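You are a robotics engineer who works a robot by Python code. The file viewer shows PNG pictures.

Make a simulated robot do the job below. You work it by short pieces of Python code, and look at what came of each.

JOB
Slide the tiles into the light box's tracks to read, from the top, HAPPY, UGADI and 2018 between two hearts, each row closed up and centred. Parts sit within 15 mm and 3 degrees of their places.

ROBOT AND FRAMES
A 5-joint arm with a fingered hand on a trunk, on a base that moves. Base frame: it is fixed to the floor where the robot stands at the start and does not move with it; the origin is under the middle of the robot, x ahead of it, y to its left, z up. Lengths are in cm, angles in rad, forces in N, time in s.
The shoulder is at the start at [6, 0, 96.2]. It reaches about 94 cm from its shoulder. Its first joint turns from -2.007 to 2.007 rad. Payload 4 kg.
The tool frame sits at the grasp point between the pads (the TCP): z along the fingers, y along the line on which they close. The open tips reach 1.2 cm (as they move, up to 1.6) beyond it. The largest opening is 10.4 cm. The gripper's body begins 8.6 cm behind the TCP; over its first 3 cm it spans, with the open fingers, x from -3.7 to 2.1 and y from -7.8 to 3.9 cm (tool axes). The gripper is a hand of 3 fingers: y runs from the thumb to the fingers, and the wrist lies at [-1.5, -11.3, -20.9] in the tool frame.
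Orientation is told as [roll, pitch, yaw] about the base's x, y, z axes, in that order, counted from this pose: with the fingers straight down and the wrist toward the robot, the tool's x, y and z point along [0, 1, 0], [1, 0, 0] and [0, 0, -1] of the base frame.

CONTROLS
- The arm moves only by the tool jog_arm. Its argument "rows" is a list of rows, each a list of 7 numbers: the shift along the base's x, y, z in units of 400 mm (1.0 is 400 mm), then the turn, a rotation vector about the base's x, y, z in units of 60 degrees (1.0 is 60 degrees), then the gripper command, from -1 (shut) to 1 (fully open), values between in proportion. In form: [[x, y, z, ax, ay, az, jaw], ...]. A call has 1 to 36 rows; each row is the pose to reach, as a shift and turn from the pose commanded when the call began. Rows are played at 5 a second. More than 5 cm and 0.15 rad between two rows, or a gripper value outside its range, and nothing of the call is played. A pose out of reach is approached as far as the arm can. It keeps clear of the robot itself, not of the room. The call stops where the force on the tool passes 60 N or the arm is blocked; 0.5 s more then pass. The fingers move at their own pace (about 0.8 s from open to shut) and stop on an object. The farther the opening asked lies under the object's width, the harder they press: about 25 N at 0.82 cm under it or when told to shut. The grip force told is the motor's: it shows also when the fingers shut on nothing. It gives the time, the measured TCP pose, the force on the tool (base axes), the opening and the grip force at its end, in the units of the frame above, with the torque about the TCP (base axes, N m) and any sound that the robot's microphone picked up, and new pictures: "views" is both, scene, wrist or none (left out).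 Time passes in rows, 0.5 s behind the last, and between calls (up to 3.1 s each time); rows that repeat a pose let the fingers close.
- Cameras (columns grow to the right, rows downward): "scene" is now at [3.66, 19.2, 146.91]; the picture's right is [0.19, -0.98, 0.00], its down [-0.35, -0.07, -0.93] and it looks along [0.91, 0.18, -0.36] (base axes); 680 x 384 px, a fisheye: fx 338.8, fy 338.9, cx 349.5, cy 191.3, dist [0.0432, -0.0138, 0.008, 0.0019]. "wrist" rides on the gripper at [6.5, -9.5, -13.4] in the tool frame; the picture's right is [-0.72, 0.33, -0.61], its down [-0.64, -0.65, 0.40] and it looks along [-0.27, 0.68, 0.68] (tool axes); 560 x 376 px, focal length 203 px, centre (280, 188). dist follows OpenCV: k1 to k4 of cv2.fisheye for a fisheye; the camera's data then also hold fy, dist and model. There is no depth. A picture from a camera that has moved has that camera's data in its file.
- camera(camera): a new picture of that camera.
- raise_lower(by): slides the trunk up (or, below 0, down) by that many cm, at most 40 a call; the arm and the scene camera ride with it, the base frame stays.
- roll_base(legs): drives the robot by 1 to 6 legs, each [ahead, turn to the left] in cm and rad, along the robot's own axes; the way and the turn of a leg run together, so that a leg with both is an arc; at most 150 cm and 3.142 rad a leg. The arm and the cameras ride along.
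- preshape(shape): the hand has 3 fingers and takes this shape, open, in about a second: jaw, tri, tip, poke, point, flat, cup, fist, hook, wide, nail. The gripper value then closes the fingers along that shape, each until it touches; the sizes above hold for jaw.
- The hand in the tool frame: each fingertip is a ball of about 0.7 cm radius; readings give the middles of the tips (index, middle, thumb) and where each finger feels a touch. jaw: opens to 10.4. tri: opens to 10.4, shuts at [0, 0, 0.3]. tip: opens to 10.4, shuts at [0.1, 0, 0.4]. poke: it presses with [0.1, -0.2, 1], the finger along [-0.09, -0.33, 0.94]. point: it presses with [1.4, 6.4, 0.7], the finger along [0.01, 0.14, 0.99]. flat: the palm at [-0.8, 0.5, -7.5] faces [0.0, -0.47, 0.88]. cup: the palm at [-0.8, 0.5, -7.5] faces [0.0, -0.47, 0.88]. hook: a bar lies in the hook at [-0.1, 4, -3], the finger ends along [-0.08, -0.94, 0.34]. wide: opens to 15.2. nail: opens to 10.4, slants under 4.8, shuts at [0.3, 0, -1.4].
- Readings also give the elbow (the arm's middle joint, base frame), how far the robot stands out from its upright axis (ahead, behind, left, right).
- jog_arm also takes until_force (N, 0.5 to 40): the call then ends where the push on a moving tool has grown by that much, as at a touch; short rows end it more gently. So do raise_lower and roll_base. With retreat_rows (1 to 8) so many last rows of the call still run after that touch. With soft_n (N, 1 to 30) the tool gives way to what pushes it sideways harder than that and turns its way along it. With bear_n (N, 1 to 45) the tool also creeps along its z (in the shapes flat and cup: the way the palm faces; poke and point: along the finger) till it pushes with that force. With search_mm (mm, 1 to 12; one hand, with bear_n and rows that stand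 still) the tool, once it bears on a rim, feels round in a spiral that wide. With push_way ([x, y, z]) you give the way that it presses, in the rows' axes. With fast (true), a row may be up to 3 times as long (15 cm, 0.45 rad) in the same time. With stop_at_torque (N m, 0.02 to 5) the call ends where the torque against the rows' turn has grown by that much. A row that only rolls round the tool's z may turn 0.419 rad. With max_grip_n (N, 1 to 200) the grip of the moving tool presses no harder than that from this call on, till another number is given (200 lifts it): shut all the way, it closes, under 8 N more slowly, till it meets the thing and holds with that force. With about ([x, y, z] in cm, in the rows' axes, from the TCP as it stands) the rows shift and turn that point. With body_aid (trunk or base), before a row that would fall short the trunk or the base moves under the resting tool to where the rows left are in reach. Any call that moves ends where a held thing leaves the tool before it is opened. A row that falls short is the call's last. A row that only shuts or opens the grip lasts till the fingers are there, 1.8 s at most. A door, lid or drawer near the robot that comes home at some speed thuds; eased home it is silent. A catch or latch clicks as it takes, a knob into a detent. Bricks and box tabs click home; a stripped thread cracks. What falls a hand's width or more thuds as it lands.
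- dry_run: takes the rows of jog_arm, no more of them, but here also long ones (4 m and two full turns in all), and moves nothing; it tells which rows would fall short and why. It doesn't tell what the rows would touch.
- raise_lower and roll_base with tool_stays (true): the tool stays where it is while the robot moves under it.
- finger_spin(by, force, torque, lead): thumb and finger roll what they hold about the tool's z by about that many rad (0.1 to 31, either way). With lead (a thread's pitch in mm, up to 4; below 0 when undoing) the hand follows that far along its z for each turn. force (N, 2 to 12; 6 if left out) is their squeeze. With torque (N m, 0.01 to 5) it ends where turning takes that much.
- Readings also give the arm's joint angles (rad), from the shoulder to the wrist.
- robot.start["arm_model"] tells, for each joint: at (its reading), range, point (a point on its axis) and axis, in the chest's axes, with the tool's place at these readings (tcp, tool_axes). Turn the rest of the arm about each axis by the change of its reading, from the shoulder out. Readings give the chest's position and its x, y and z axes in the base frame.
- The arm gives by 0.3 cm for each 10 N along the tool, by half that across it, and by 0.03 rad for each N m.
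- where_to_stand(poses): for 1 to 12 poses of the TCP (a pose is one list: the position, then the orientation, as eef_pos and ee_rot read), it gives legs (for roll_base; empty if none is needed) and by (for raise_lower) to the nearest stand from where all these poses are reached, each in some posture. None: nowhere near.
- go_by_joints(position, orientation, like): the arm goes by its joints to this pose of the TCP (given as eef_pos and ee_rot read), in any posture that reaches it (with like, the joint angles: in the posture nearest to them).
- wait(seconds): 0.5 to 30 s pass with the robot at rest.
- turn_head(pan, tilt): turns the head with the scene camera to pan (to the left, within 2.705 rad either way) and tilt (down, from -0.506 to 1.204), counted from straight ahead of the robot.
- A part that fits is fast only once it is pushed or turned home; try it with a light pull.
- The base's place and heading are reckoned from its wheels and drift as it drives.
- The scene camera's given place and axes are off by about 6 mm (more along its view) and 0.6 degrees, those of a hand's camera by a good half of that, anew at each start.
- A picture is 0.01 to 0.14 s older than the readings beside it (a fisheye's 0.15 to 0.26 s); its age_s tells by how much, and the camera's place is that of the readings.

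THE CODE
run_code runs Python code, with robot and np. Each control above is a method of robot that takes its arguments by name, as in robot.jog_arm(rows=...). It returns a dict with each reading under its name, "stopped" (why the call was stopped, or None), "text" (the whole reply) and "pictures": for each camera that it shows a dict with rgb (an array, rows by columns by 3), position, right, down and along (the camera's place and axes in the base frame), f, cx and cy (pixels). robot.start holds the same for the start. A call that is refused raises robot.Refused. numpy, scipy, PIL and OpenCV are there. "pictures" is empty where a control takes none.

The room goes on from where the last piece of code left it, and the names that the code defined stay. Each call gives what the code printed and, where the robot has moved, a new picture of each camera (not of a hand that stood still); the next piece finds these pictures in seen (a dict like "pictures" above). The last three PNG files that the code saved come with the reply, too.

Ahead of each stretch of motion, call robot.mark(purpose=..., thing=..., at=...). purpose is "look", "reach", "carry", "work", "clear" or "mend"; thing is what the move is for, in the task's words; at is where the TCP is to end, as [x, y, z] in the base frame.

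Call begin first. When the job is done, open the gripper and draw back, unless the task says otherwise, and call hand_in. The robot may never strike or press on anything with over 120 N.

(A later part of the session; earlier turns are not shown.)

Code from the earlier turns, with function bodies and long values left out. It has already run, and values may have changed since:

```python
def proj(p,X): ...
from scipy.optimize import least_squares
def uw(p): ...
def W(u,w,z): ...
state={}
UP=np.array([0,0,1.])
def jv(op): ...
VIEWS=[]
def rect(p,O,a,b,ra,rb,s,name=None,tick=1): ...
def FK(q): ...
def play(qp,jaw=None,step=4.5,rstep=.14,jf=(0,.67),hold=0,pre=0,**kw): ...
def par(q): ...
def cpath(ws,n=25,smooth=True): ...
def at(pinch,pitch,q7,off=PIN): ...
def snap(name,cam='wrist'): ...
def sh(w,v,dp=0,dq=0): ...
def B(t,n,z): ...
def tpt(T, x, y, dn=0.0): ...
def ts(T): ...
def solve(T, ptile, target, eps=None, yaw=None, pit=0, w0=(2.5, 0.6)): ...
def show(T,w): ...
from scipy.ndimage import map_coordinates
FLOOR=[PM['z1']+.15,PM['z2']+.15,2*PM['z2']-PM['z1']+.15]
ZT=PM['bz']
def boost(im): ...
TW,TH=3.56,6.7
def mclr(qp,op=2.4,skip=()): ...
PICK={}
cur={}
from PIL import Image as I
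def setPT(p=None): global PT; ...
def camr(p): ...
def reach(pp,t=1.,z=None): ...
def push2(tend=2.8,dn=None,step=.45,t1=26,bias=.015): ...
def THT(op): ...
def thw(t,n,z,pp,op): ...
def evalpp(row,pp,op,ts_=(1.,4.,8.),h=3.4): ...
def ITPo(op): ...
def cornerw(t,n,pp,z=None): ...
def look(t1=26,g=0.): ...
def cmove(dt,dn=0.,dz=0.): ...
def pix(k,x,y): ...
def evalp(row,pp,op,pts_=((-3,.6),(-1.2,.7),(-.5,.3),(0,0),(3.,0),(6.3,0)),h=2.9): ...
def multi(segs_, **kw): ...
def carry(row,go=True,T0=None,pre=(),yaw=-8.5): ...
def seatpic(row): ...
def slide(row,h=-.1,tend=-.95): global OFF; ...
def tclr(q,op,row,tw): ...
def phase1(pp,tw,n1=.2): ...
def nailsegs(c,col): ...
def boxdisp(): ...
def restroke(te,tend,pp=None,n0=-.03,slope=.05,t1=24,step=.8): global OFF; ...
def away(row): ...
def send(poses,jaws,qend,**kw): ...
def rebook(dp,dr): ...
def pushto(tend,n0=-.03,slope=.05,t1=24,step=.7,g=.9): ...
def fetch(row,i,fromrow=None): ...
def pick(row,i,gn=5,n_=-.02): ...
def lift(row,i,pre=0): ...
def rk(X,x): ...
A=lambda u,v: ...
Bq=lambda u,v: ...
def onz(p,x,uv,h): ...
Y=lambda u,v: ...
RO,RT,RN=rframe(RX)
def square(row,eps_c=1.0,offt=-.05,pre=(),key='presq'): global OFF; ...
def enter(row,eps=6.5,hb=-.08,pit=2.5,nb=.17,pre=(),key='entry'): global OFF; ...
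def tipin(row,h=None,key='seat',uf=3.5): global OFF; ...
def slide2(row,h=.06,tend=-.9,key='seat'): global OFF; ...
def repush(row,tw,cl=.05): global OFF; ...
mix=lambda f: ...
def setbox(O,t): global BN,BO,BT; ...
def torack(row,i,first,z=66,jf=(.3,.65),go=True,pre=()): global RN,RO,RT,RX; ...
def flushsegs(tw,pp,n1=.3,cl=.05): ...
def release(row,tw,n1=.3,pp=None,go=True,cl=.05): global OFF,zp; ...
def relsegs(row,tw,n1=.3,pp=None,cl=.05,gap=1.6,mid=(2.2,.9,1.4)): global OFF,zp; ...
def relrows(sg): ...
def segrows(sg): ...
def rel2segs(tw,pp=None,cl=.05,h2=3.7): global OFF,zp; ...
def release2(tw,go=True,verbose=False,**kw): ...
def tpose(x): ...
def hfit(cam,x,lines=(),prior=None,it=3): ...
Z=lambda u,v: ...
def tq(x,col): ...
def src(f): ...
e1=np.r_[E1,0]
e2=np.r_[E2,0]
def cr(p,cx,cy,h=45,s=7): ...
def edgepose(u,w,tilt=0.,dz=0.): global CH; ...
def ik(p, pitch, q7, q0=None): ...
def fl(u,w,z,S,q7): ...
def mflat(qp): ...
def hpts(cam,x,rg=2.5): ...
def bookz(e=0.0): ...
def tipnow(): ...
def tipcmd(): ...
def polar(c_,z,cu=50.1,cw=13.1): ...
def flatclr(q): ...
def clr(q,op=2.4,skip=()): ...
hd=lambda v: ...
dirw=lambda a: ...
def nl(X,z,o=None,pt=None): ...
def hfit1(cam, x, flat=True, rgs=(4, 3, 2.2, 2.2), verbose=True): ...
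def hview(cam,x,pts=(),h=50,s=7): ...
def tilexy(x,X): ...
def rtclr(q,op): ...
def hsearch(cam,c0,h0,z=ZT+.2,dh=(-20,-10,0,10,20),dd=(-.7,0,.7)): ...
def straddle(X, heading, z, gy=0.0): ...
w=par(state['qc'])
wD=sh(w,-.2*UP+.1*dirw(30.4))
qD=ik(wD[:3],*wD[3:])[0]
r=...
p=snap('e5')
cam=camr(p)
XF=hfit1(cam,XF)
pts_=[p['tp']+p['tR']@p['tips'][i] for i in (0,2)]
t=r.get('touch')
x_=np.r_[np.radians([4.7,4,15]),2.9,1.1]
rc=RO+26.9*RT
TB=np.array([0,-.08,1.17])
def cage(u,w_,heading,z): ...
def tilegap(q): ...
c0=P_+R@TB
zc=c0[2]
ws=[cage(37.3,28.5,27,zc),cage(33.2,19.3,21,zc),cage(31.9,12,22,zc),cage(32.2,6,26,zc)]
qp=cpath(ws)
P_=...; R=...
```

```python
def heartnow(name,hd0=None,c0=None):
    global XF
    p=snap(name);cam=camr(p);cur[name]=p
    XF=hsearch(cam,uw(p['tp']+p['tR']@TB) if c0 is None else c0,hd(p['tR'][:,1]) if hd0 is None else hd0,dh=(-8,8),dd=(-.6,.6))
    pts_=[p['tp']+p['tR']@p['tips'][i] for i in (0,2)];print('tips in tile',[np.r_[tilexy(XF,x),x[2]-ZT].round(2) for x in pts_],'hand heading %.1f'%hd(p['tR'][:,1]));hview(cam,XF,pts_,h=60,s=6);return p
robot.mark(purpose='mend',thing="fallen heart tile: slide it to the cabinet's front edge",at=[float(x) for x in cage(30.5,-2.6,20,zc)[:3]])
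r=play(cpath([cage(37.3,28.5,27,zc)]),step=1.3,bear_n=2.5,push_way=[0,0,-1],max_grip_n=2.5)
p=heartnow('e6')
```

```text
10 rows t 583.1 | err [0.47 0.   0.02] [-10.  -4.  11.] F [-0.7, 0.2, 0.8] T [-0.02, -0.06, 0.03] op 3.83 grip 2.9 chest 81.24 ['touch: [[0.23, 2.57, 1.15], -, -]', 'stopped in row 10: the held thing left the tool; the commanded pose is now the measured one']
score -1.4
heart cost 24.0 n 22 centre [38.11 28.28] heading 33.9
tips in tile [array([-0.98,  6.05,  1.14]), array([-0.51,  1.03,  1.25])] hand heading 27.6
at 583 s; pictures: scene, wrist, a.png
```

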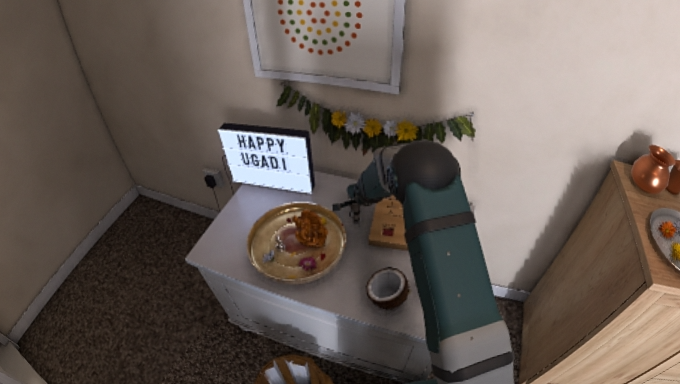

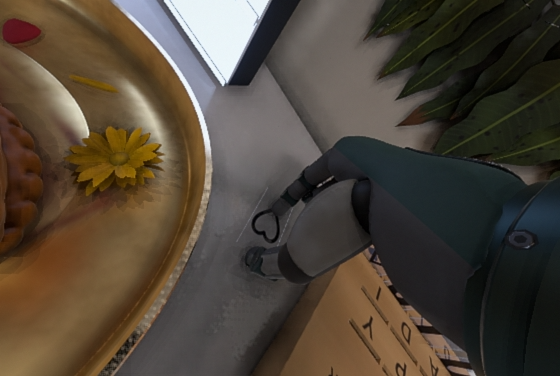

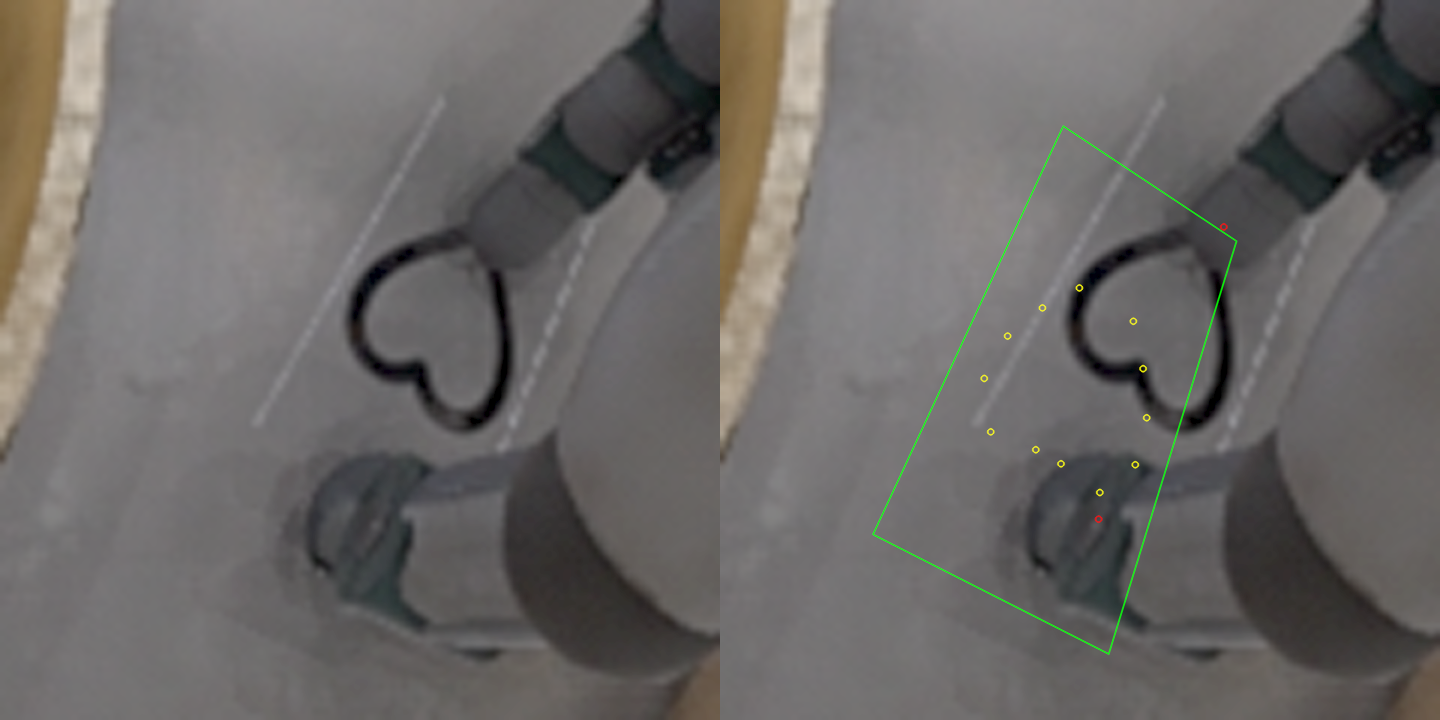

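```python
cam=camr(cur['e6']);XF=hsearch(cam,(38.3,30.2),28,dh=(-8,8),dd=(-1.,1.));hview(cam,XF,h=60,s=6)
NM=ITPo(9.6)+np.array([0,.5,.65])   # middle of the index nail's edge
def behind(X,heading,z,S=2.95):
    q7=least_squares(lambda v:[np.radians(hd(np.cross(FK(ik(np.r_[X[:2],z+2]-5*dirw(heading),S,v[0])[0])[1][:,0],UP))-heading)],[0.]).x[0]
    w=at(np.r_[X[:2],z],S,q7,NM)
    for _ in range(2):
        R=FK(ik(w[:3],S,q7)[0])[1];q7+=np.radians(hd(np.cross(R[:,0],UP))-heading);w=at(np.r_[X[:2],z],S,q7,NM)
    return w
def pushpath(c0,h0,wend,hend,n=6,d=3.35,lead=3.):
    # the tile's point `lead` ahead of its middle runs along its own heading, which turns evenly from h0 to hend
    A_=np.array(c0)-lead*np.array([np.sin(np.radians(h0)),np.cos(np.radians(h0))]);out=[]
    L=(c0[1]-wend)/np.cos(np.radians((h0+hend)/2));m=60
    for i in range(m+1):
        h=h0+(hend-h0)*i/m;v=np.array([np.sin(np.radians(h)),np.cos(np.radians(h))])
        if i%(m//n)==0:out.append((A_+lead*v,h,A_+(lead+d)*v))
        A_=A_-v*L/m
    return out
c0=uw(B(*XF[:3]));h0=hd(B(*tpose(XF)(0,4))-B(*tpose(XF)(0,3)))
def tgap(c,h):
    y=dirw(h);x=np.cross(UP,y);o=[9,9,9]
    for a in (-1.73,1.73):
        for b in np.linspace(-3.35,3.35,9):
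            X=W(*c,ZT)+a*x+b*y;d=X-RO;u_,w_=uw(X)
            o=np.minimum(o,[np.linalg.norm(np.maximum(np.abs([d@RT-13.45,d@RN-10])-[13.45,10],0)),np.hypot(u_-49.5,w_-12.8)-14.1,np.hypot(u_-20.5,w_-6)-5.5])
    return o
for c,h,nn in pushpath(c0,h0,-2.6,8,n=12):
    w=behind(W(*nn,0),h,ZT+.2);q=ik(w[:3],*w[3:])[0];print(c.round(1),'%.0f'%h,tgap(c,h).round(1),q.round(2),'gx %.2f'%-FK(q)[1][2,0],{k:v for k,v in clr(q,9.6).items() if v[0]<2.5})
```

```text
score -11.5
heart cost 16.5 n 35 centre [38.18 30.15] heading 26.3
[38.2 30.1] 26 [3.8 3.5 9. ] [-0.11  1.13  0.96  0.87  0.08] gx -0.01 {}
[36.9 27.6] 25 [2.9 2.5 9. ] [-0.11  1.03  1.16  0.76  0.11] gx -0.02 {}
[35.6 25. ] 23 [2.  1.9 9. ] [-0.12  0.94  1.33  0.68  0.14] gx -0.03 {}
[34.5 22.4] 22 [1.2 1.7 9. ] [-0.12  0.87  1.48  0.61  0.17] gx -0.03 {}
[33.4 19.8] 20 [1.1 1.7 9. ] [-0.13  0.8   1.61  0.54  0.2 ] gx -0.04 {}
[32.3 17.1] 19 [0.9 1.8 7. ] [-0.13  0.74  1.73  0.48  0.24] gx -0.04 {'rack': (2.3, 'i1')}
[31.4 14.4] 17 [1.5 2.  4.5] [-0.14  0.68  1.85  0.42  0.27] gx -0.05 {'rack': (1.9, 'i2')}
[30.5 11.7] 16 [4.2 2.4 2.5] [-0.16  0.63  1.96  0.36  0.31] gx -0.06 {'coco': (1.4, 't1')}
[29.7  9. ] 14 [7.1 3.3 1.2] [-0.17  0.58  2.06  0.31  0.36] gx -0.07 {'coco': (1.3, 't1')}
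[28.9  6.2] 13 [9.  4.4 1. ] [-0.19  0.54  2.16  0.26  0.4 ] gx -0.07 {'coco': (1.0, 'mid')}
[28.3  3.4] 11 [9.  5.9 0.9] [-0.22  0.49  2.25  0.21  0.46] gx -0.08 {'coco': (-0.6, 'mid')}
[27.7  0.7] 10 [9.  7.5 0.8] [-0.25  0.45  2.34  0.16  0.51] gx -0.09 {'coco': (-1.0, 'mid')}
[27.1 -2.2] 8 [9.  9.  1.6] [-0.28  0.41  2.42  0.12  0.57] gx -0.10 {'coco': (-0.2, 'mid')}
at 583 s; pictures: a.png
```

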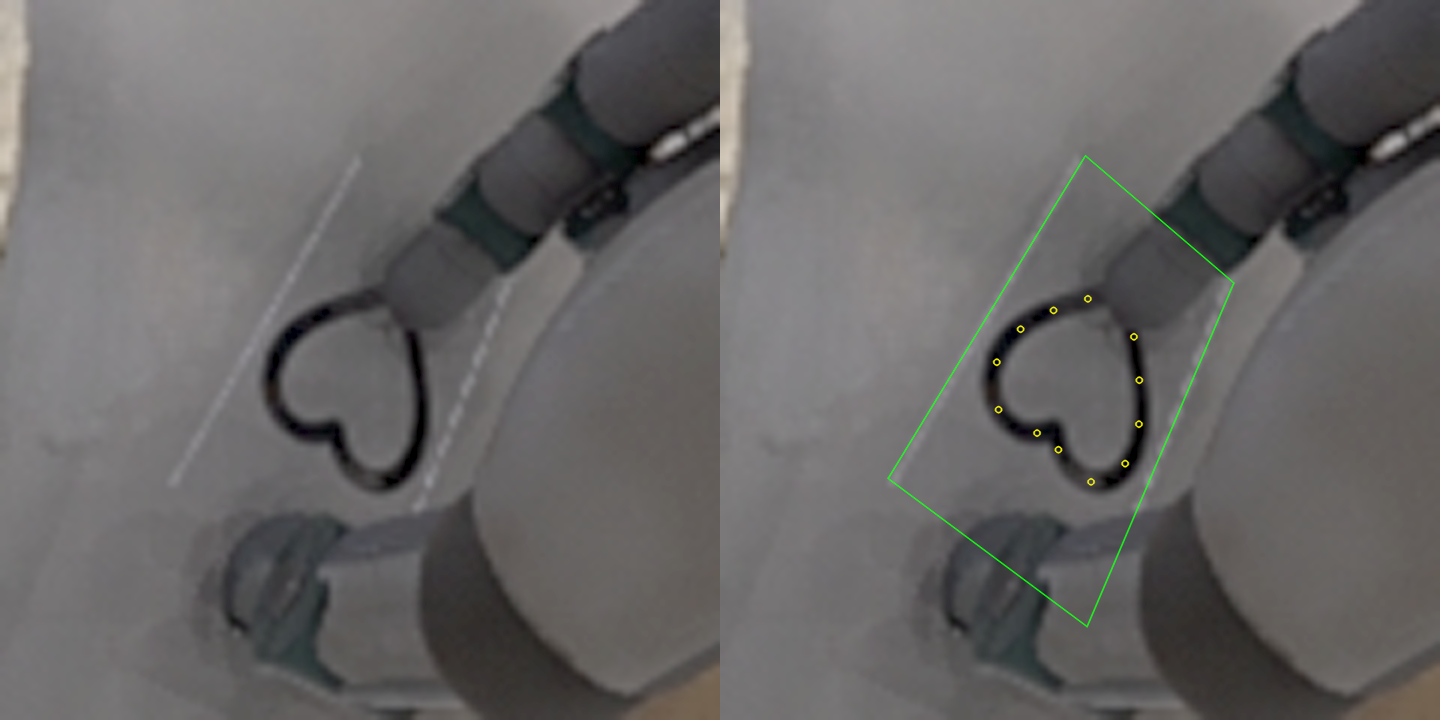

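```python
def pushpath(c0,h0,knots,lead=3.,d=3.35,every=2.):
    # knots: (w of the tile's middle, heading); the point `lead` ahead of the middle runs along the heading
    V=lambda h:np.array([np.sin(np.radians(h)),np.cos(np.radians(h))]);A_=np.array(c0)-lead*V(h0);out=[];h=h0
    kw=[c0[1]]+[k[0] for k in knots];kh=[h0]+[k[1] for k in knots];s_=0
    while True:
        c=A_+lead*V(h);end=c[1]<=kw[-1]
        if s_>=every-1e-6 or end:
            if end and out and s_<.5*every:out.pop()
            out.append((c,h,c+d*V(h)));s_=0
        if end:return out
        h=np.interp(-c[1],-np.array(kw),kh);A_=A_-.05*V(h);s_+=.05
for c,h,nn in pushpath(c0,h0,[(19,14),(10,7),(-2.6,10)],every=2.5):
    w=behind(W(*nn,0),h,ZT+.2);q=ik(w[:3],*w[3:])[0];print(c.round(1),'%.0f'%h,tgap(c,h).round(1),q.round(2),'gx %.2f'%-FK(q)[1][2,0],{k:v for k,v in clr(q,9.6).items() if v[0]<2.5})
w=par(state['qc']);Xn=B(*tpose(XF)(0,6.7+1.3));wB=behind(Xn,h0,ZT+.55)
qp=cpath([sh(w,.9*UP),np.r_[(w[:3]+wB[:3])/2+1.2*UP,(w[3:]+wB[3:])/2],sh(wB,.6*UP),wB]);c_=mclr(qp,9.6);print(c_)
print('lowest',min((FK(q)[0]+FK(q)[1]@NM)[2] for q in qp[25:75])-ZT);assert min(v[0] for v in c_.values())>1.
robot.mark(purpose='mend',thing='fallen heart tile: set the nail behind its rear edge',at=[float(x) for x in wB[:3]])
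r=play(qp,step=1.5,rstep=.11,jaw=jv(9.6),jf=(.15,.6),max_grip_n=5);print(r['fingertips'])
p=heartnow('e7',h0,c0);X=p['tp']+p['tR']@(p['tips'][0]+[0,.5,.65]);print('nail',tilexy(XF,X),X[2]-ZT)
```

```text
[37.  27.9] 24 [3.  2.6 9. ] [-0.11  1.04  1.14  0.77  0.12] gx -0.02 {}
[35.9 25.7] 21 [2.3 1.9 9. ] [-0.11  0.96  1.29  0.7   0.17] gx -0.03 {}
[34.9 23.4] 19 [1.7 1.5 9. ] [-0.12  0.89  1.43  0.63  0.21] gx -0.04 {}
[34.1 21. ] 16 [1.4 1.3 9. ] [-0.12  0.83  1.55  0.57  0.27] gx -0.05 {}
[33.3 18.7] 14 [1.4 1.3 8.7] [-0.13  0.78  1.66  0.51  0.32] gx -0.06 {}
[32.6 16.2] 12 [1.3 1.4 6.7] [-0.14  0.72  1.77  0.46  0.36] gx -0.07 {'rack': (2.2, 'i1')}
[32.1 13.8] 10 [2.3 1.5 5. ] [-0.16  0.68  1.87  0.41  0.41] gx -0.08 {'rack': (2.1, 'i2')}
[31.6 11.3] 8 [4.7 1.7 3.7] [-0.17  0.63  1.96  0.36  0.46] gx -0.09 {}
[31.2  8.9] 7 [7.2 2.1 3.1] [-0.2   0.59  2.04  0.32  0.5 ] gx -0.09 {}
[30.9  6.4] 8 [9.  2.6 3. ] [-0.22  0.56  2.12  0.28  0.52] gx -0.09 {}
[30.6  3.9] 8 [9.  3.6 3.1] [-0.25  0.52  2.19  0.24  0.54] gx -0.10 {'coco': (1.6, 'mid')}
[30.2  1.4] 9 [9.  4.8 3.1] [-0.28  0.49  2.26  0.2   0.56] gx -0.10 {'coco': (1.2, 'mid')}
[29.9 -1. ] 10 [9.  6.4 3.4] [-0.32  0.46  2.33  0.16  0.58] gx -0.10 {'coco': (1.6, 'mid')}
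[29.6 -2.6] 10 [9.  7.4 3.9] [-0.34  0.44  2.37  0.14  0.6 ] gx -0.11 {'coco': (2.1, 'mid')}
{'box': (11.3, 'palm'), 'wall': (5.2, 'palm'), 'idol': (2.8, 'cam'), 'plate': (3.0, 't2'), 'rack': (3.1, 't1'), 'coco': (14.2, 'wr'), 'table': (3.5, 'i2')}
lowest 1.149318871398755
7 rows t 585.0 | err [ 0.09  0.09 -0.01] [0. 1. 0.] F [0.2, -1.1, 0.2] T [0.01, 0.01, 0.0] op 9.54 grip 0.2 chest 81.25 []
[[0.01, 5.07, 0.49], [-0.87, -0.4, -4.7], [-0.02, -5.59, 0.28]]
score -12.0
heart cost 13.3 n 36 centre [38.22 30.08] heading 26.6
tips in tile [array([0.01, 7.54, 1.41]), array([-0.04, -1.93,  6.29])] hand heading 26.7
nail [0.02 7.71] 0.607497788155932
at 585 s; pictures: scene, wrist, a.png
```

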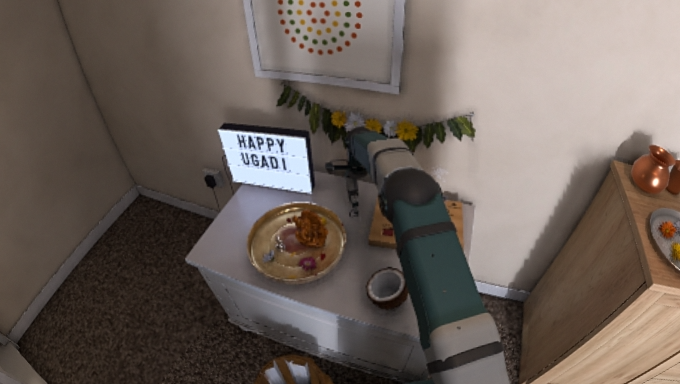

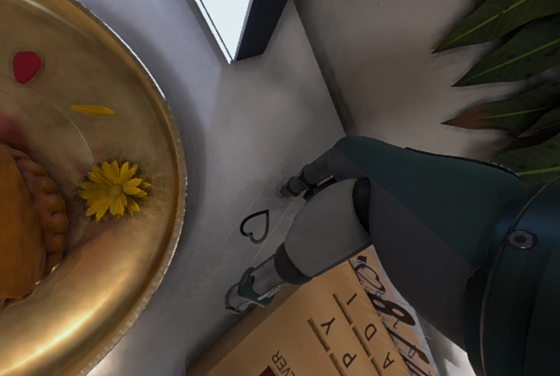

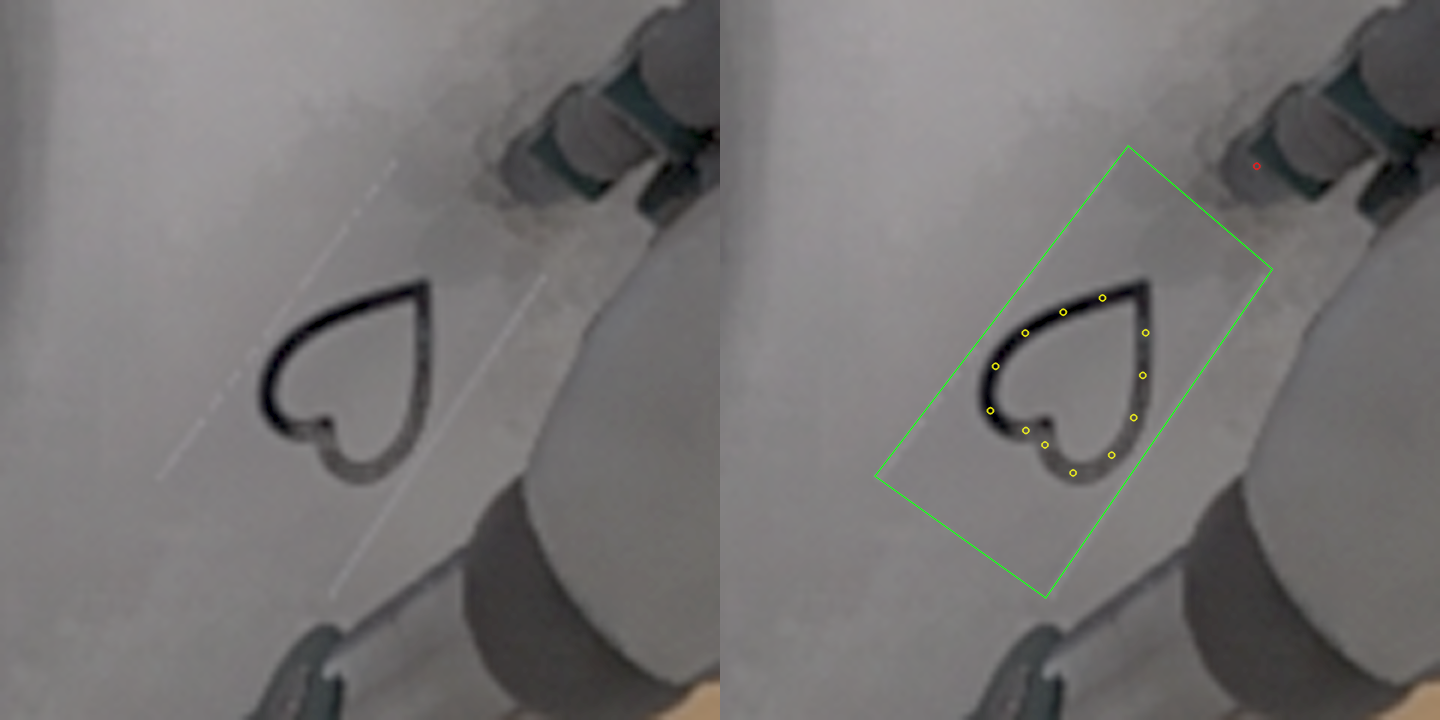

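```python
def xfhd(): return hd(B(*tpose(XF)(0,4))-B(*tpose(XF)(0,3)))
def pushlane(knots,name,dz=0.,hold=0,step=.75,bn=3.,lat=0.):
    c0=uw(B(*XF[:3]));h0=xfhd();w=par(state['qc']);P_,R=FK(state['qc']);Xc=P_+R@NM;zn=Xc[2]+dz
    pl=cur[name] if name in cur else None
    eo=(state['p']+state['R']@NM-Xc)*[1,1,0]*.6
    path=pushpath(c0,h0,knots);ws=[behind(W(*nn,0)-eo+.25*dirw(h)+lat*np.cross(UP,dirw(h)),h,zn) for c,h,nn in path]
    sg=([dict(ws=[sh(w,dz*UP)],step=.3,hold=hold)] if dz else [])+[dict(ws=ws,step=step)]
    qs,n_=multi(sg,dry=True);c_=mclr(qs,9.6);print(n_,c_,'to',path[-1][0].round(1),path[-1][1]);assert min(v[0] for v in c_.values())>.9
    r=multi(sg,bear_n=bn,push_way=[0,0,-1]);print(r['fingertips'][0])
    p=snap(name);cam=camr(p);cur[name]=p;globals()['XF']=hsearch(cam,path[-1][0],path[-1][1],dh=(-12,12),dd=(-1.05,1.05))
    X=p['tp']+p['tR']@(p['tips'][0]+[0,.5,.65]);print('nail',tilexy(XF,X),'h %.2f'%(X[2]-ZT),'hand heading %.1f'%hd(np.cross(p['tR'][:,0],UP)),'gaps',tgap(uw(B(*XF[:3])),xfhd()).round(1));hview(cam,XF,[X],h=60,s=6)
robot.mark(purpose='mend',thing="fallen heart tile: push it to the cabinet's front edge",at=[float(x) for x in behind(W(30.2,.7,0),10,ZT+.2)[:3]])
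pushlane([(21,16)],'e8',dz=-.55,hold=2)
```

```text
24 {'box': (11.3, 'palm'), 'wall': (5.3, 'palm'), 'idol': (5.4, 't2'), 'plate': (3.0, 'thumb'), 'rack': (3.0, 'mid'), 'coco': (8.2, 'thumb'), 'table': (3.0, 'i2')} to [34.1 21. ] 16.0302851776621
24 rows t 590.4 | err [0.25 0.12 0.06] [-0. -3. -2.] F [0.2, -0.8, 2.9] T [-0.03, -0.1, -0.02] op 9.16 grip 0.1 chest 81.25 ['touch: [[0.35, 5.91, 0.88], -, -]']
[-0.04, 5.27, 0.36]
score -12.0
heart cost 11.2 n 36 centre [34.25 21.27] heading 17.7
nail [-0.13  6.61] h 0.17 hand heading 15.9 gaps [1.5 1.3 9. ]
at 590 s; pictures: scene, wrist, a.png
```

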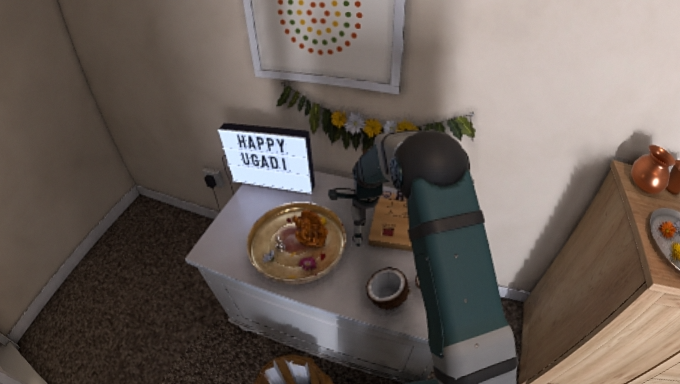

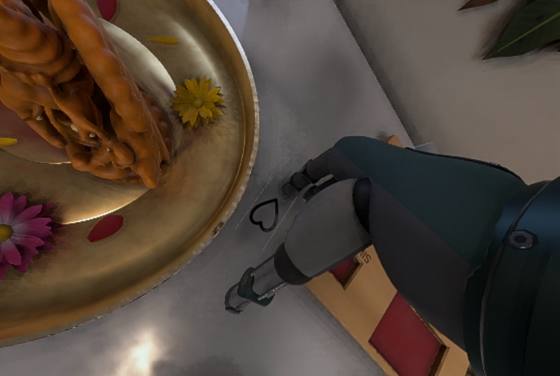

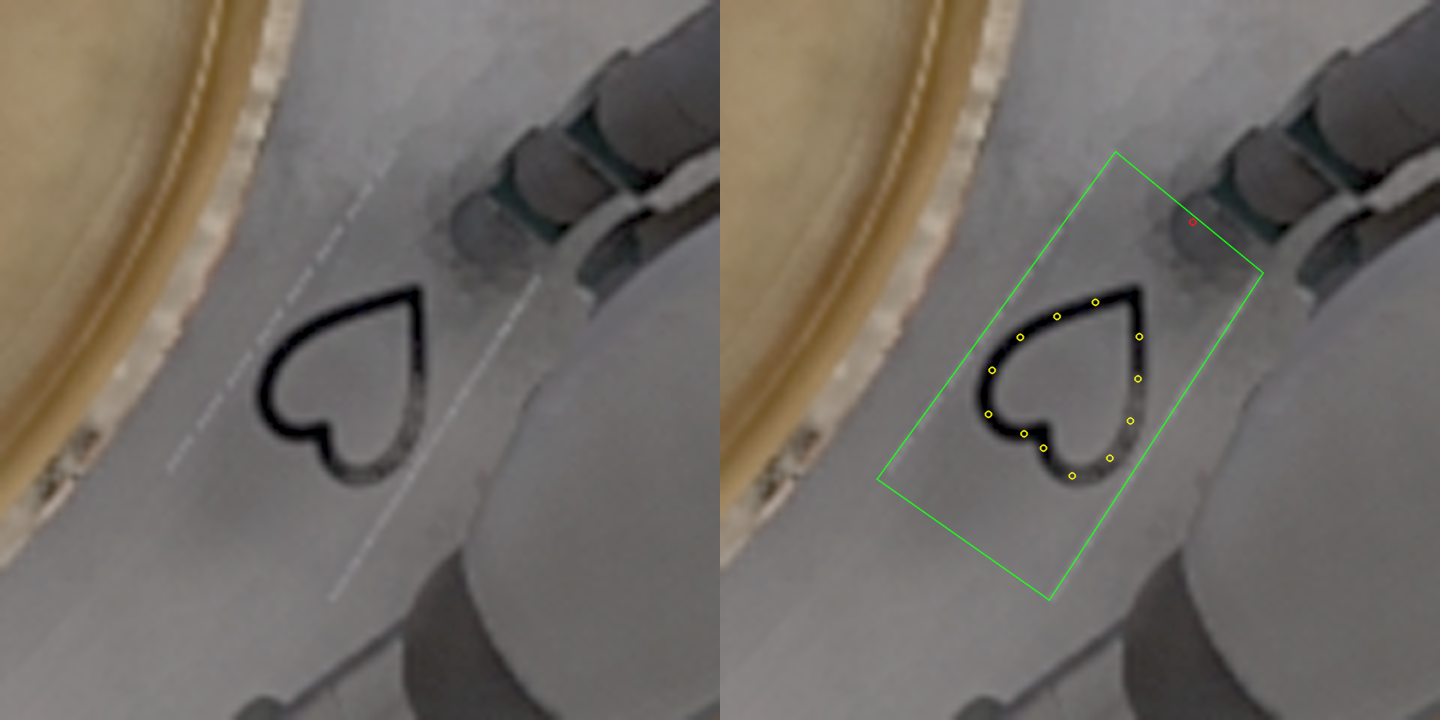

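```python
pushlane([(19,14.5),(10,7),(4.5,7)],'e9',step=.9)
p=cur['e9'];im=rect(camr(p),W(0,0,ZT+.1),-e1,e2,(-42,-20),(-9,11),45,'b.png',1);I.fromarray(boost(np.array(I.open('b.png')))).save('b.png')
```

```text
24 {'box': (19.2, 'palm'), 'wall': (14.9, 'palm'), 'idol': (5.7, 'palm'), 'plate': (2.8, 'i1'), 'rack': (1.8, 'i2'), 'coco': (1.5, 'mid'), 'table': (2.9, 'i2')} to [30.6  4.5] 7.0
24 rows t 595.4 | err [ 0.16 -0.1   0.  ] [-1. -5.  1.] F [-0.3, -0.7, 4.4] T [-0.11, -0.15, -0.03] op 9.5 grip 0.0 chest 81.25 ['touch: [[0.18, 5.97, 0.71], -, -]']
[-0.04, 5.53, 0.32]
score -12.0
heart cost 9.4 n 36 centre [30.87  5.25] heading 7.3
nail [-0.33  6.37] h 0.04 hand heading 7.1 gaps [9.  3.  3.2]
at 595 s; pictures: scene, wrist, a.png, b.png
```

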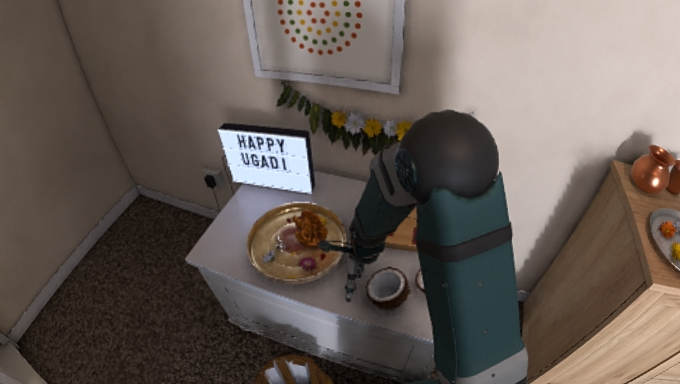

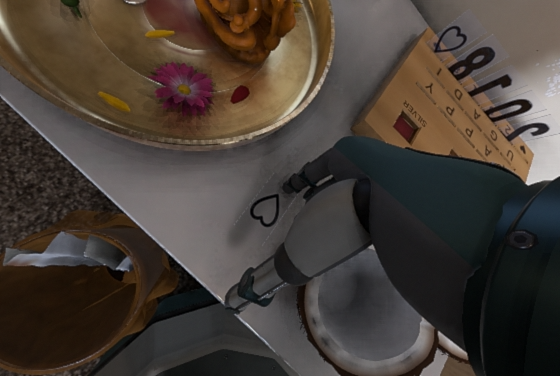

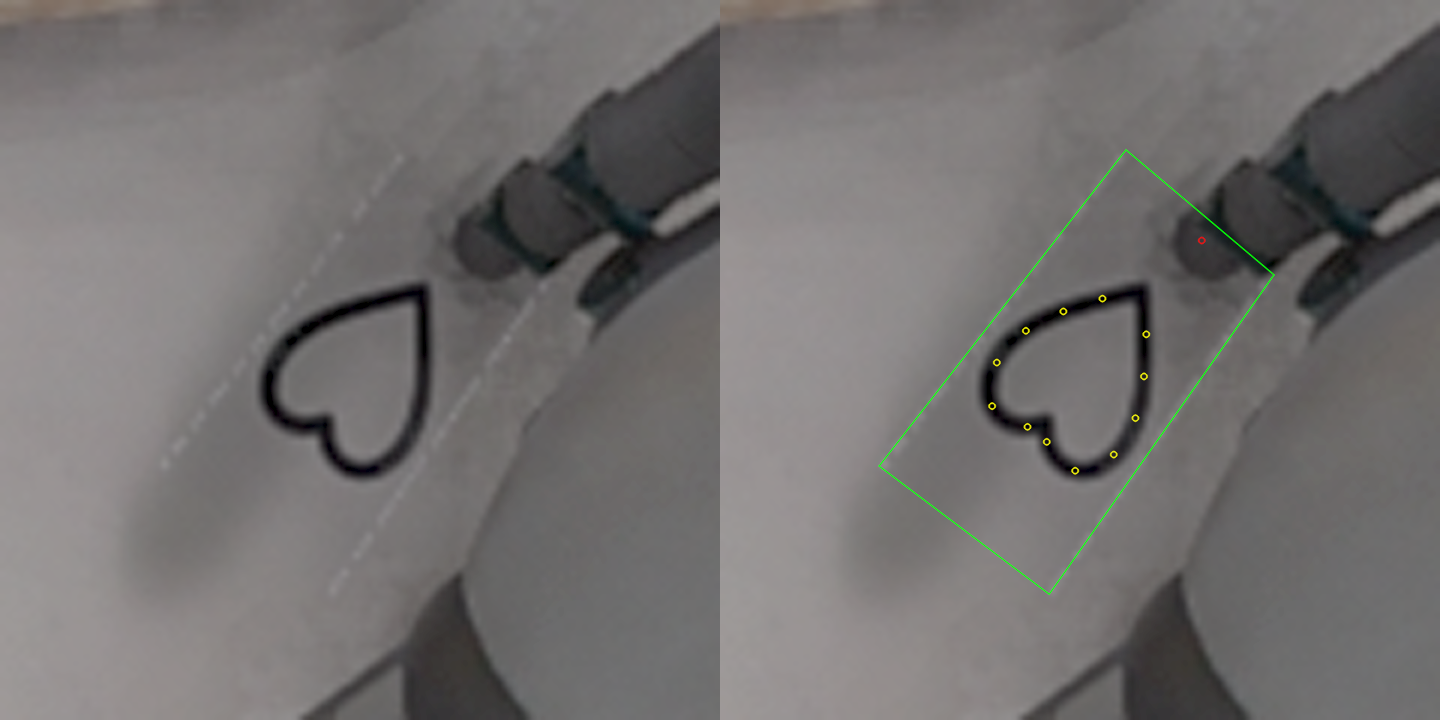

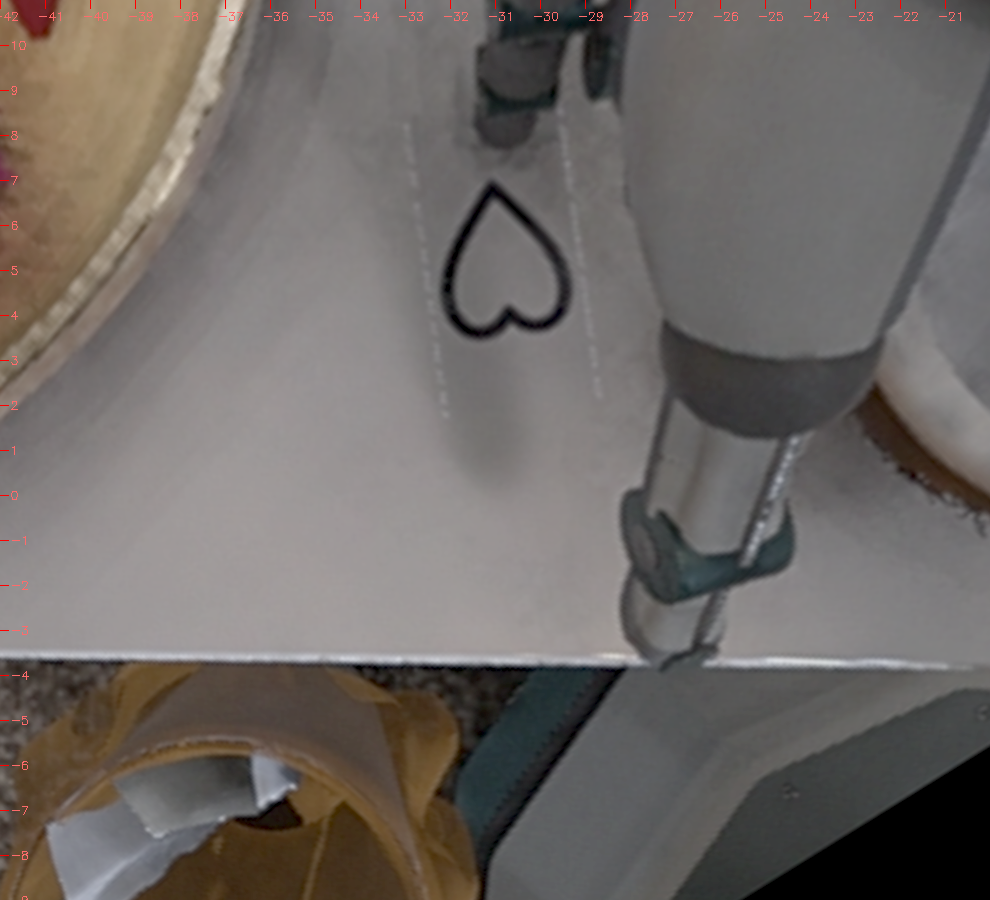

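```python
def edgefit(cam,us=(29.5,36),z=ZT+.1):
    g=cam['rgb'].astype(float).mean(2);o=[]
    for u in np.arange(*us,.5):
        ws_=np.arange(-2.5,-5.2,-.03);uv=proj(cam,np.array([W(u,x,z) for x in ws_]));pr=map_coordinates(g,uv.T[::-1],order=3);k=np.argmin(np.gradient(pr));o.append((u,ws_[k]))
    o=np.array(o);return np.median(o[:,1]),o
print(edgefit(camr(cur['e9']),(29,40)))
pushlane([(-2.6,8)],'e10',step=.7,bn=2.5,lat=-.15)
p=cur['e10'];im=rect(camr(p),W(0,0,ZT+.1),-e1,e2,(-38,-23),(-9,4),60,'b.png',1);I.fromarray(boost(np.array(I.open('b.png')))).save('b.png');print(edgefit(camr(p),(32.5,40))[0])
```

```text
(np.float64(-3.699999999999992), array([[29.  , -3.76],
       [29.5 , -3.73],
       [30.  , -3.76],
       [30.5 , -3.76],
       [31.  , -3.76],
       [31.5 , -3.76],
       [32.  , -3.73],
       [32.5 , -3.73],
       [33.  , -3.7 ],
       [33.5 , -3.73],
       [34.  , -3.7 ],
       [34.5 , -3.7 ],
       [35.  , -3.67],
       [35.5 , -3.67],
       [36.  , -3.67],
       [36.5 , -3.67],
       [37.  , -3.67],
       [37.5 , -3.64],
       [38.  , -3.64],
       [38.5 , -3.64],
       [39.  , -3.64],
       [39.5 , -3.64]]))
13 {'box': (32.7, 'palm'), 'wall': (31.0, 'palm'), 'idol': (8.7, 'i3'), 'plate': (4.0, 'i2'), 'rack': (9.5, 'i2'), 'coco': (1.1, 'mid'), 'table': (2.9, 'i2')} to [29.8 -2.6] 7.998458228233278
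13 rows t 598.6 | err [ 0.03 -0.1   0.07] [-0. -4. -1.] F [-0.9, 2.0, 5.5] T [-0.11, -0.2, 0.03] op 9.5 grip 0.1 chest 81.25 ['touch: [[-0.12, 5.93, 0.94], -, -]']
[0.0, 5.28, 0.37]
score -12.0
heart cost 10.3 n 36 centre [29.96 -2.25] heading 8.4
nail [-0.34  6.37] h 0.17 hand heading 8.0 gaps [9. 7. 4.]
-4.839999999999985
at 599 s; pictures: scene, wrist, a.png, b.png
```

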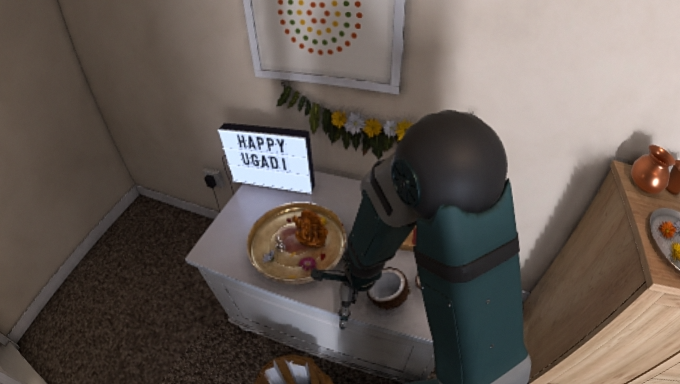

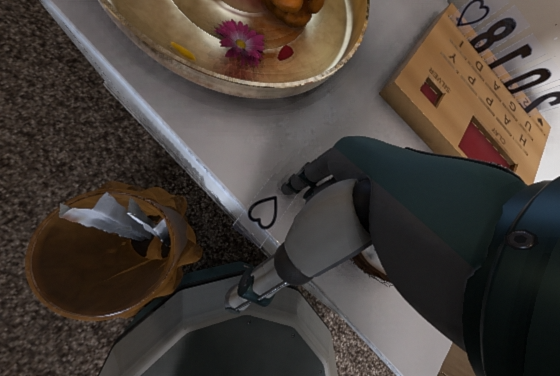

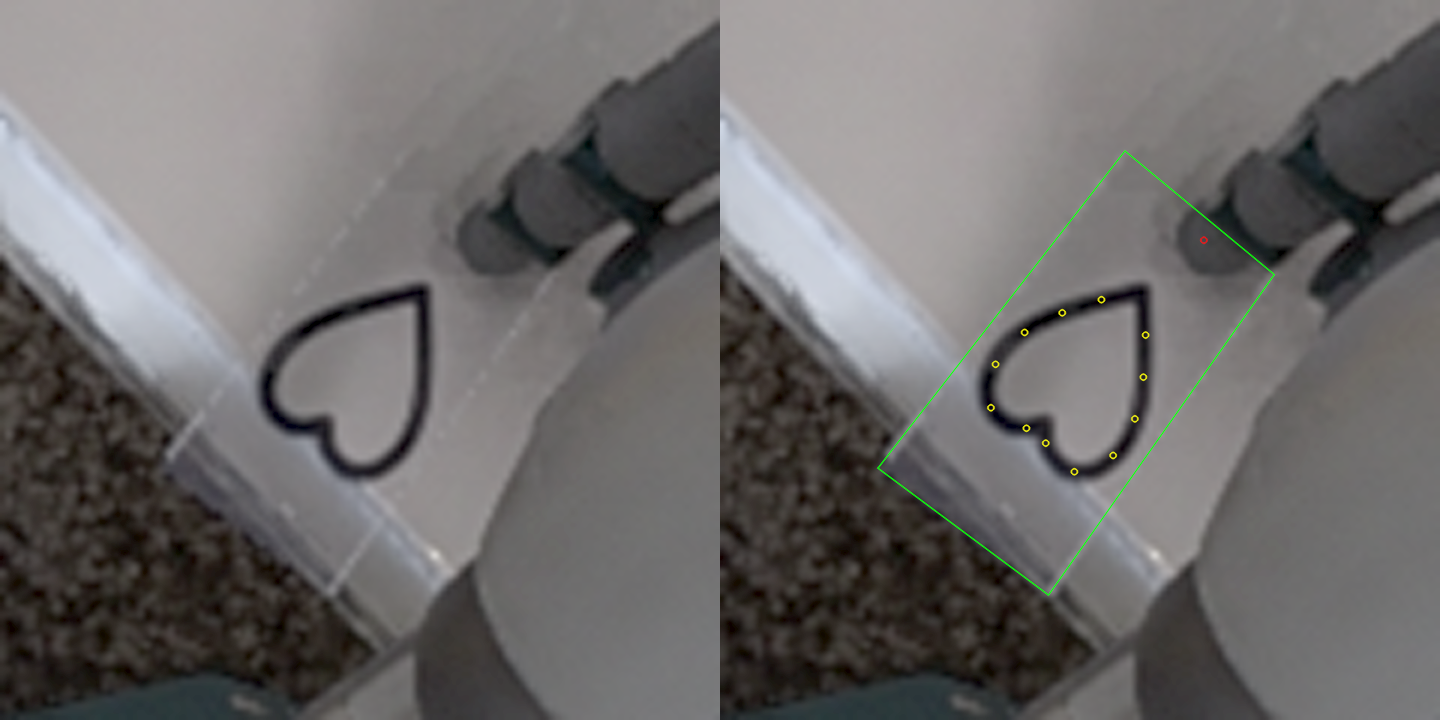

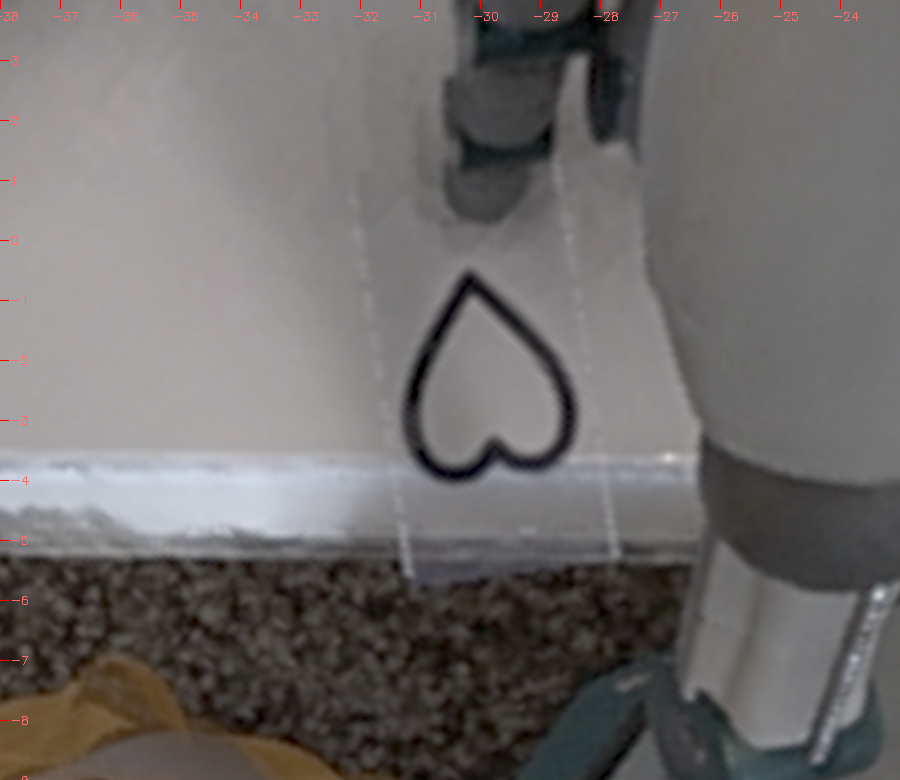

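```python
w=par(state['qc']);d=dirw(8.4)
sg=[dict(ws=[sh(w,-.72*d+.03*UP)],step=.25,hold=1),dict(ws=[sh(w,.6*d+.08*UP),sh(w,1.0*d+1.2*UP)],step=.5)]
r=multi(sg)
p=snap('e11');cur['e11']=p;cam=camr(p);XF=hsearch(cam,(29.85,-2.95),8.4,z=ZT+.15,dh=(-8,8),dd=(-.75,.75))
im=rect(cam,W(0,0,ZT+.1),-e1,e2,(-38,-23),(-9,4),60,'b.png',1);I.fromarray(boost(np.array(I.open('b.png')))).save('b.png');hview(cam,XF,h=60,s=6)
```

```text
12 rows t 601.3 | err [ 0.23  0.02 -0.05] [0. 2. 4.] F [0.6, -0.7, 0.3] T [0.0, 0.03, -0.01] op 9.5 grip 0.1 chest 81.25 []
score -12.0
heart cost 9.6 n 36 centre [29.99 -2.18] heading 8.4
at 601 s; pictures: scene, wrist, b.png, a.png
```

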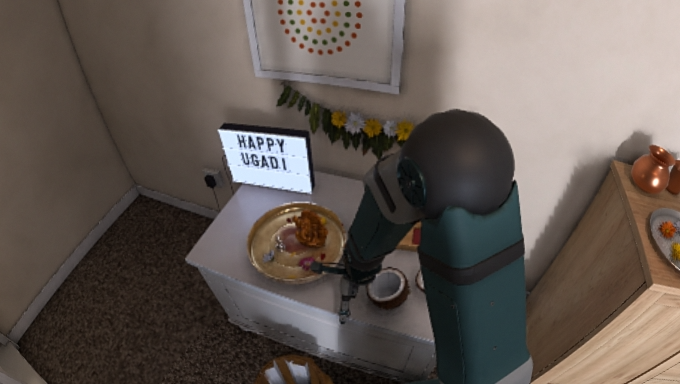

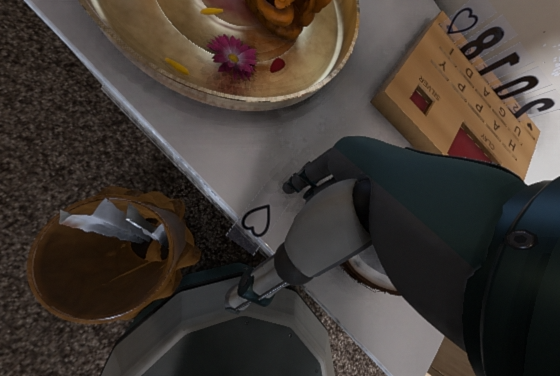

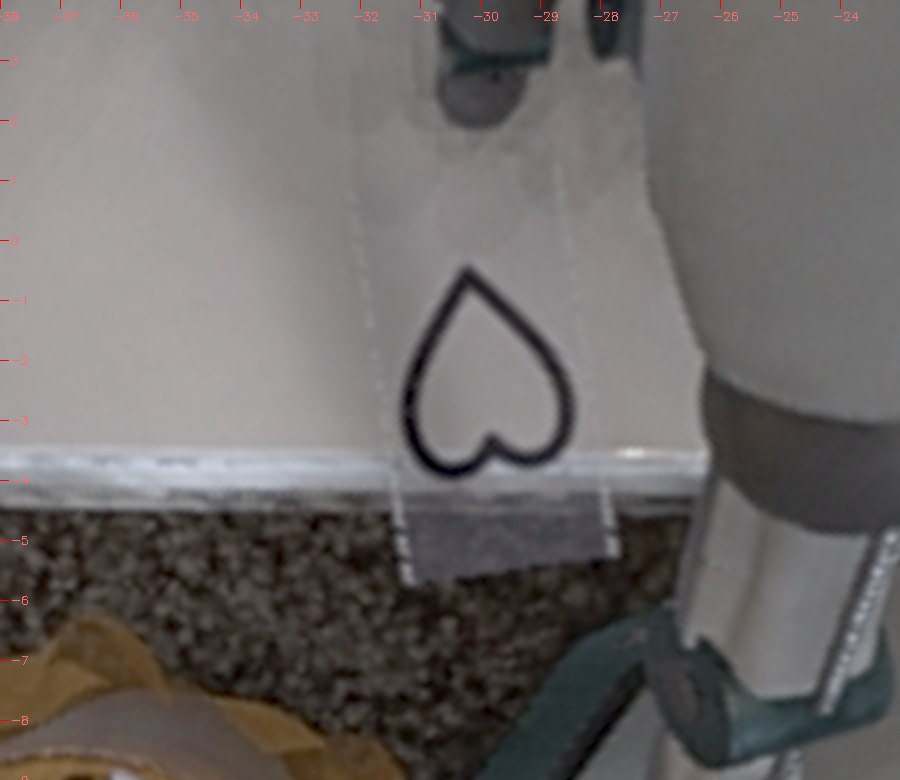

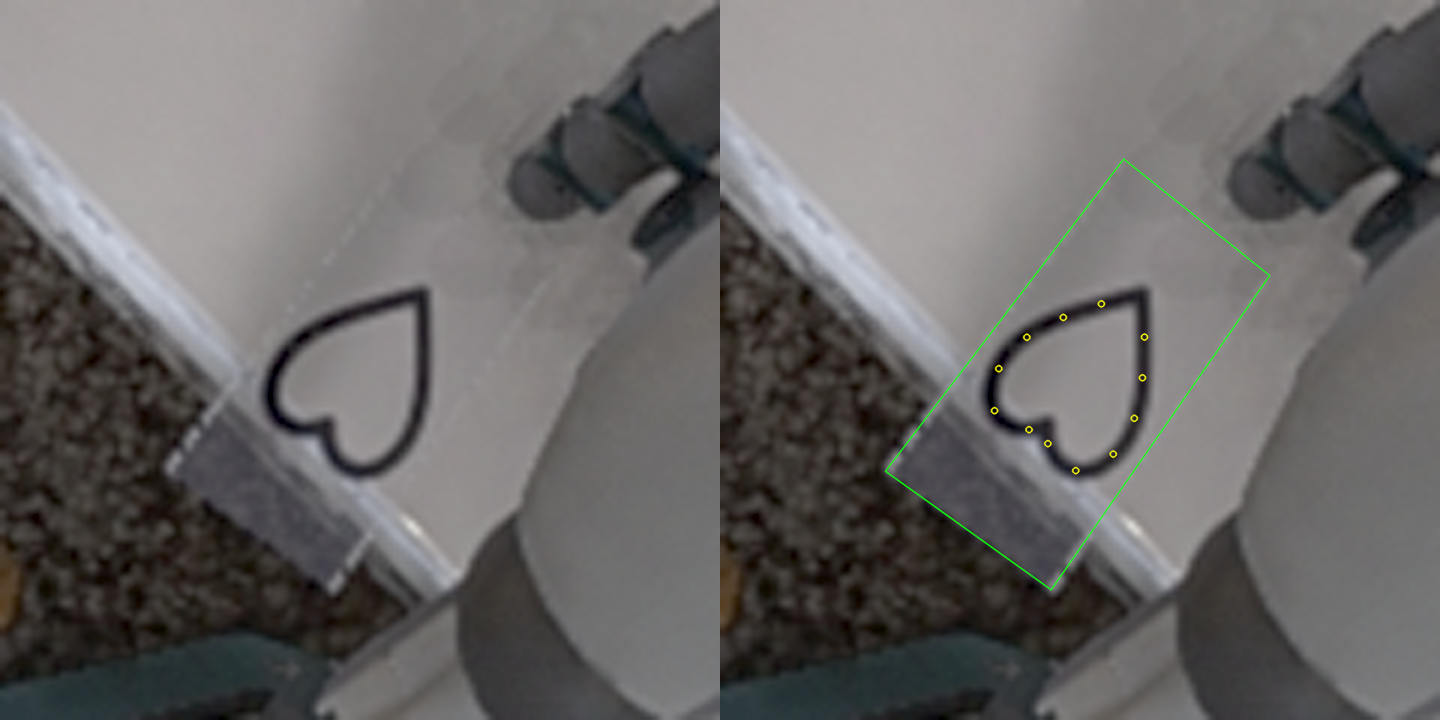

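```python
p=cur['e11'];X=p['tp']+p['tR']@(p['tips'][0]+[0,.5,.65]);print('nail',tilexy(XF,X),X[2]-ZT,p['tips'][0])
robot.mark(purpose='mend',thing="fallen heart tile: push its top end over the edge",at=[float(x) for x in behind(W(30.2,.2,0),8.4,ZT+.2)[:3]])
pushlane([(-3.42,8.4)],'e12',dz=-(X[2]-ZT-.1),hold=2,step=.4,bn=2.5,lat=-.1)
p=cur['e12'];im=rect(camr(p),W(0,0,ZT+.1),-e1,e2,(-38,-23),(-9,4),60,'b.png',1);I.fromarray(boost(np.array(I.open('b.png')))).save('b.png')
```

```text
nail [-0.14  7.61] 1.15516880860352 [0.07 5.52 0.33]
13 {'box': (37.7, 'palm'), 'wall': (36.9, 'palm'), 'idol': (12.3, 'i3'), 'plate': (6.6, 'i2'), 'rack': (15.6, 'i2'), 'coco': (1.6, 'mid'), 'table': (3.1, 'i2')} to [29.8 -3.5] 8.40018118233279
13 rows t 604.4 | err [ 0.07 -0.16  0.06] [-2. -2.  2.] F [-0.3, -0.3, 0.9] T [-0.04, -0.04, 0.02] op 9.5 grip 0.1 chest 81.24 []
[0.01, 5.41, 0.29]
score -12.0
heart cost 10.1 n 36 centre [29.83 -3.5 ] heading 8.0
nail [-0.31  7.03] h 0.31 hand heading 8.5 gaps [9.  7.8 4.5]
at 605 s; pictures: scene, wrist, a.png, b.png
```

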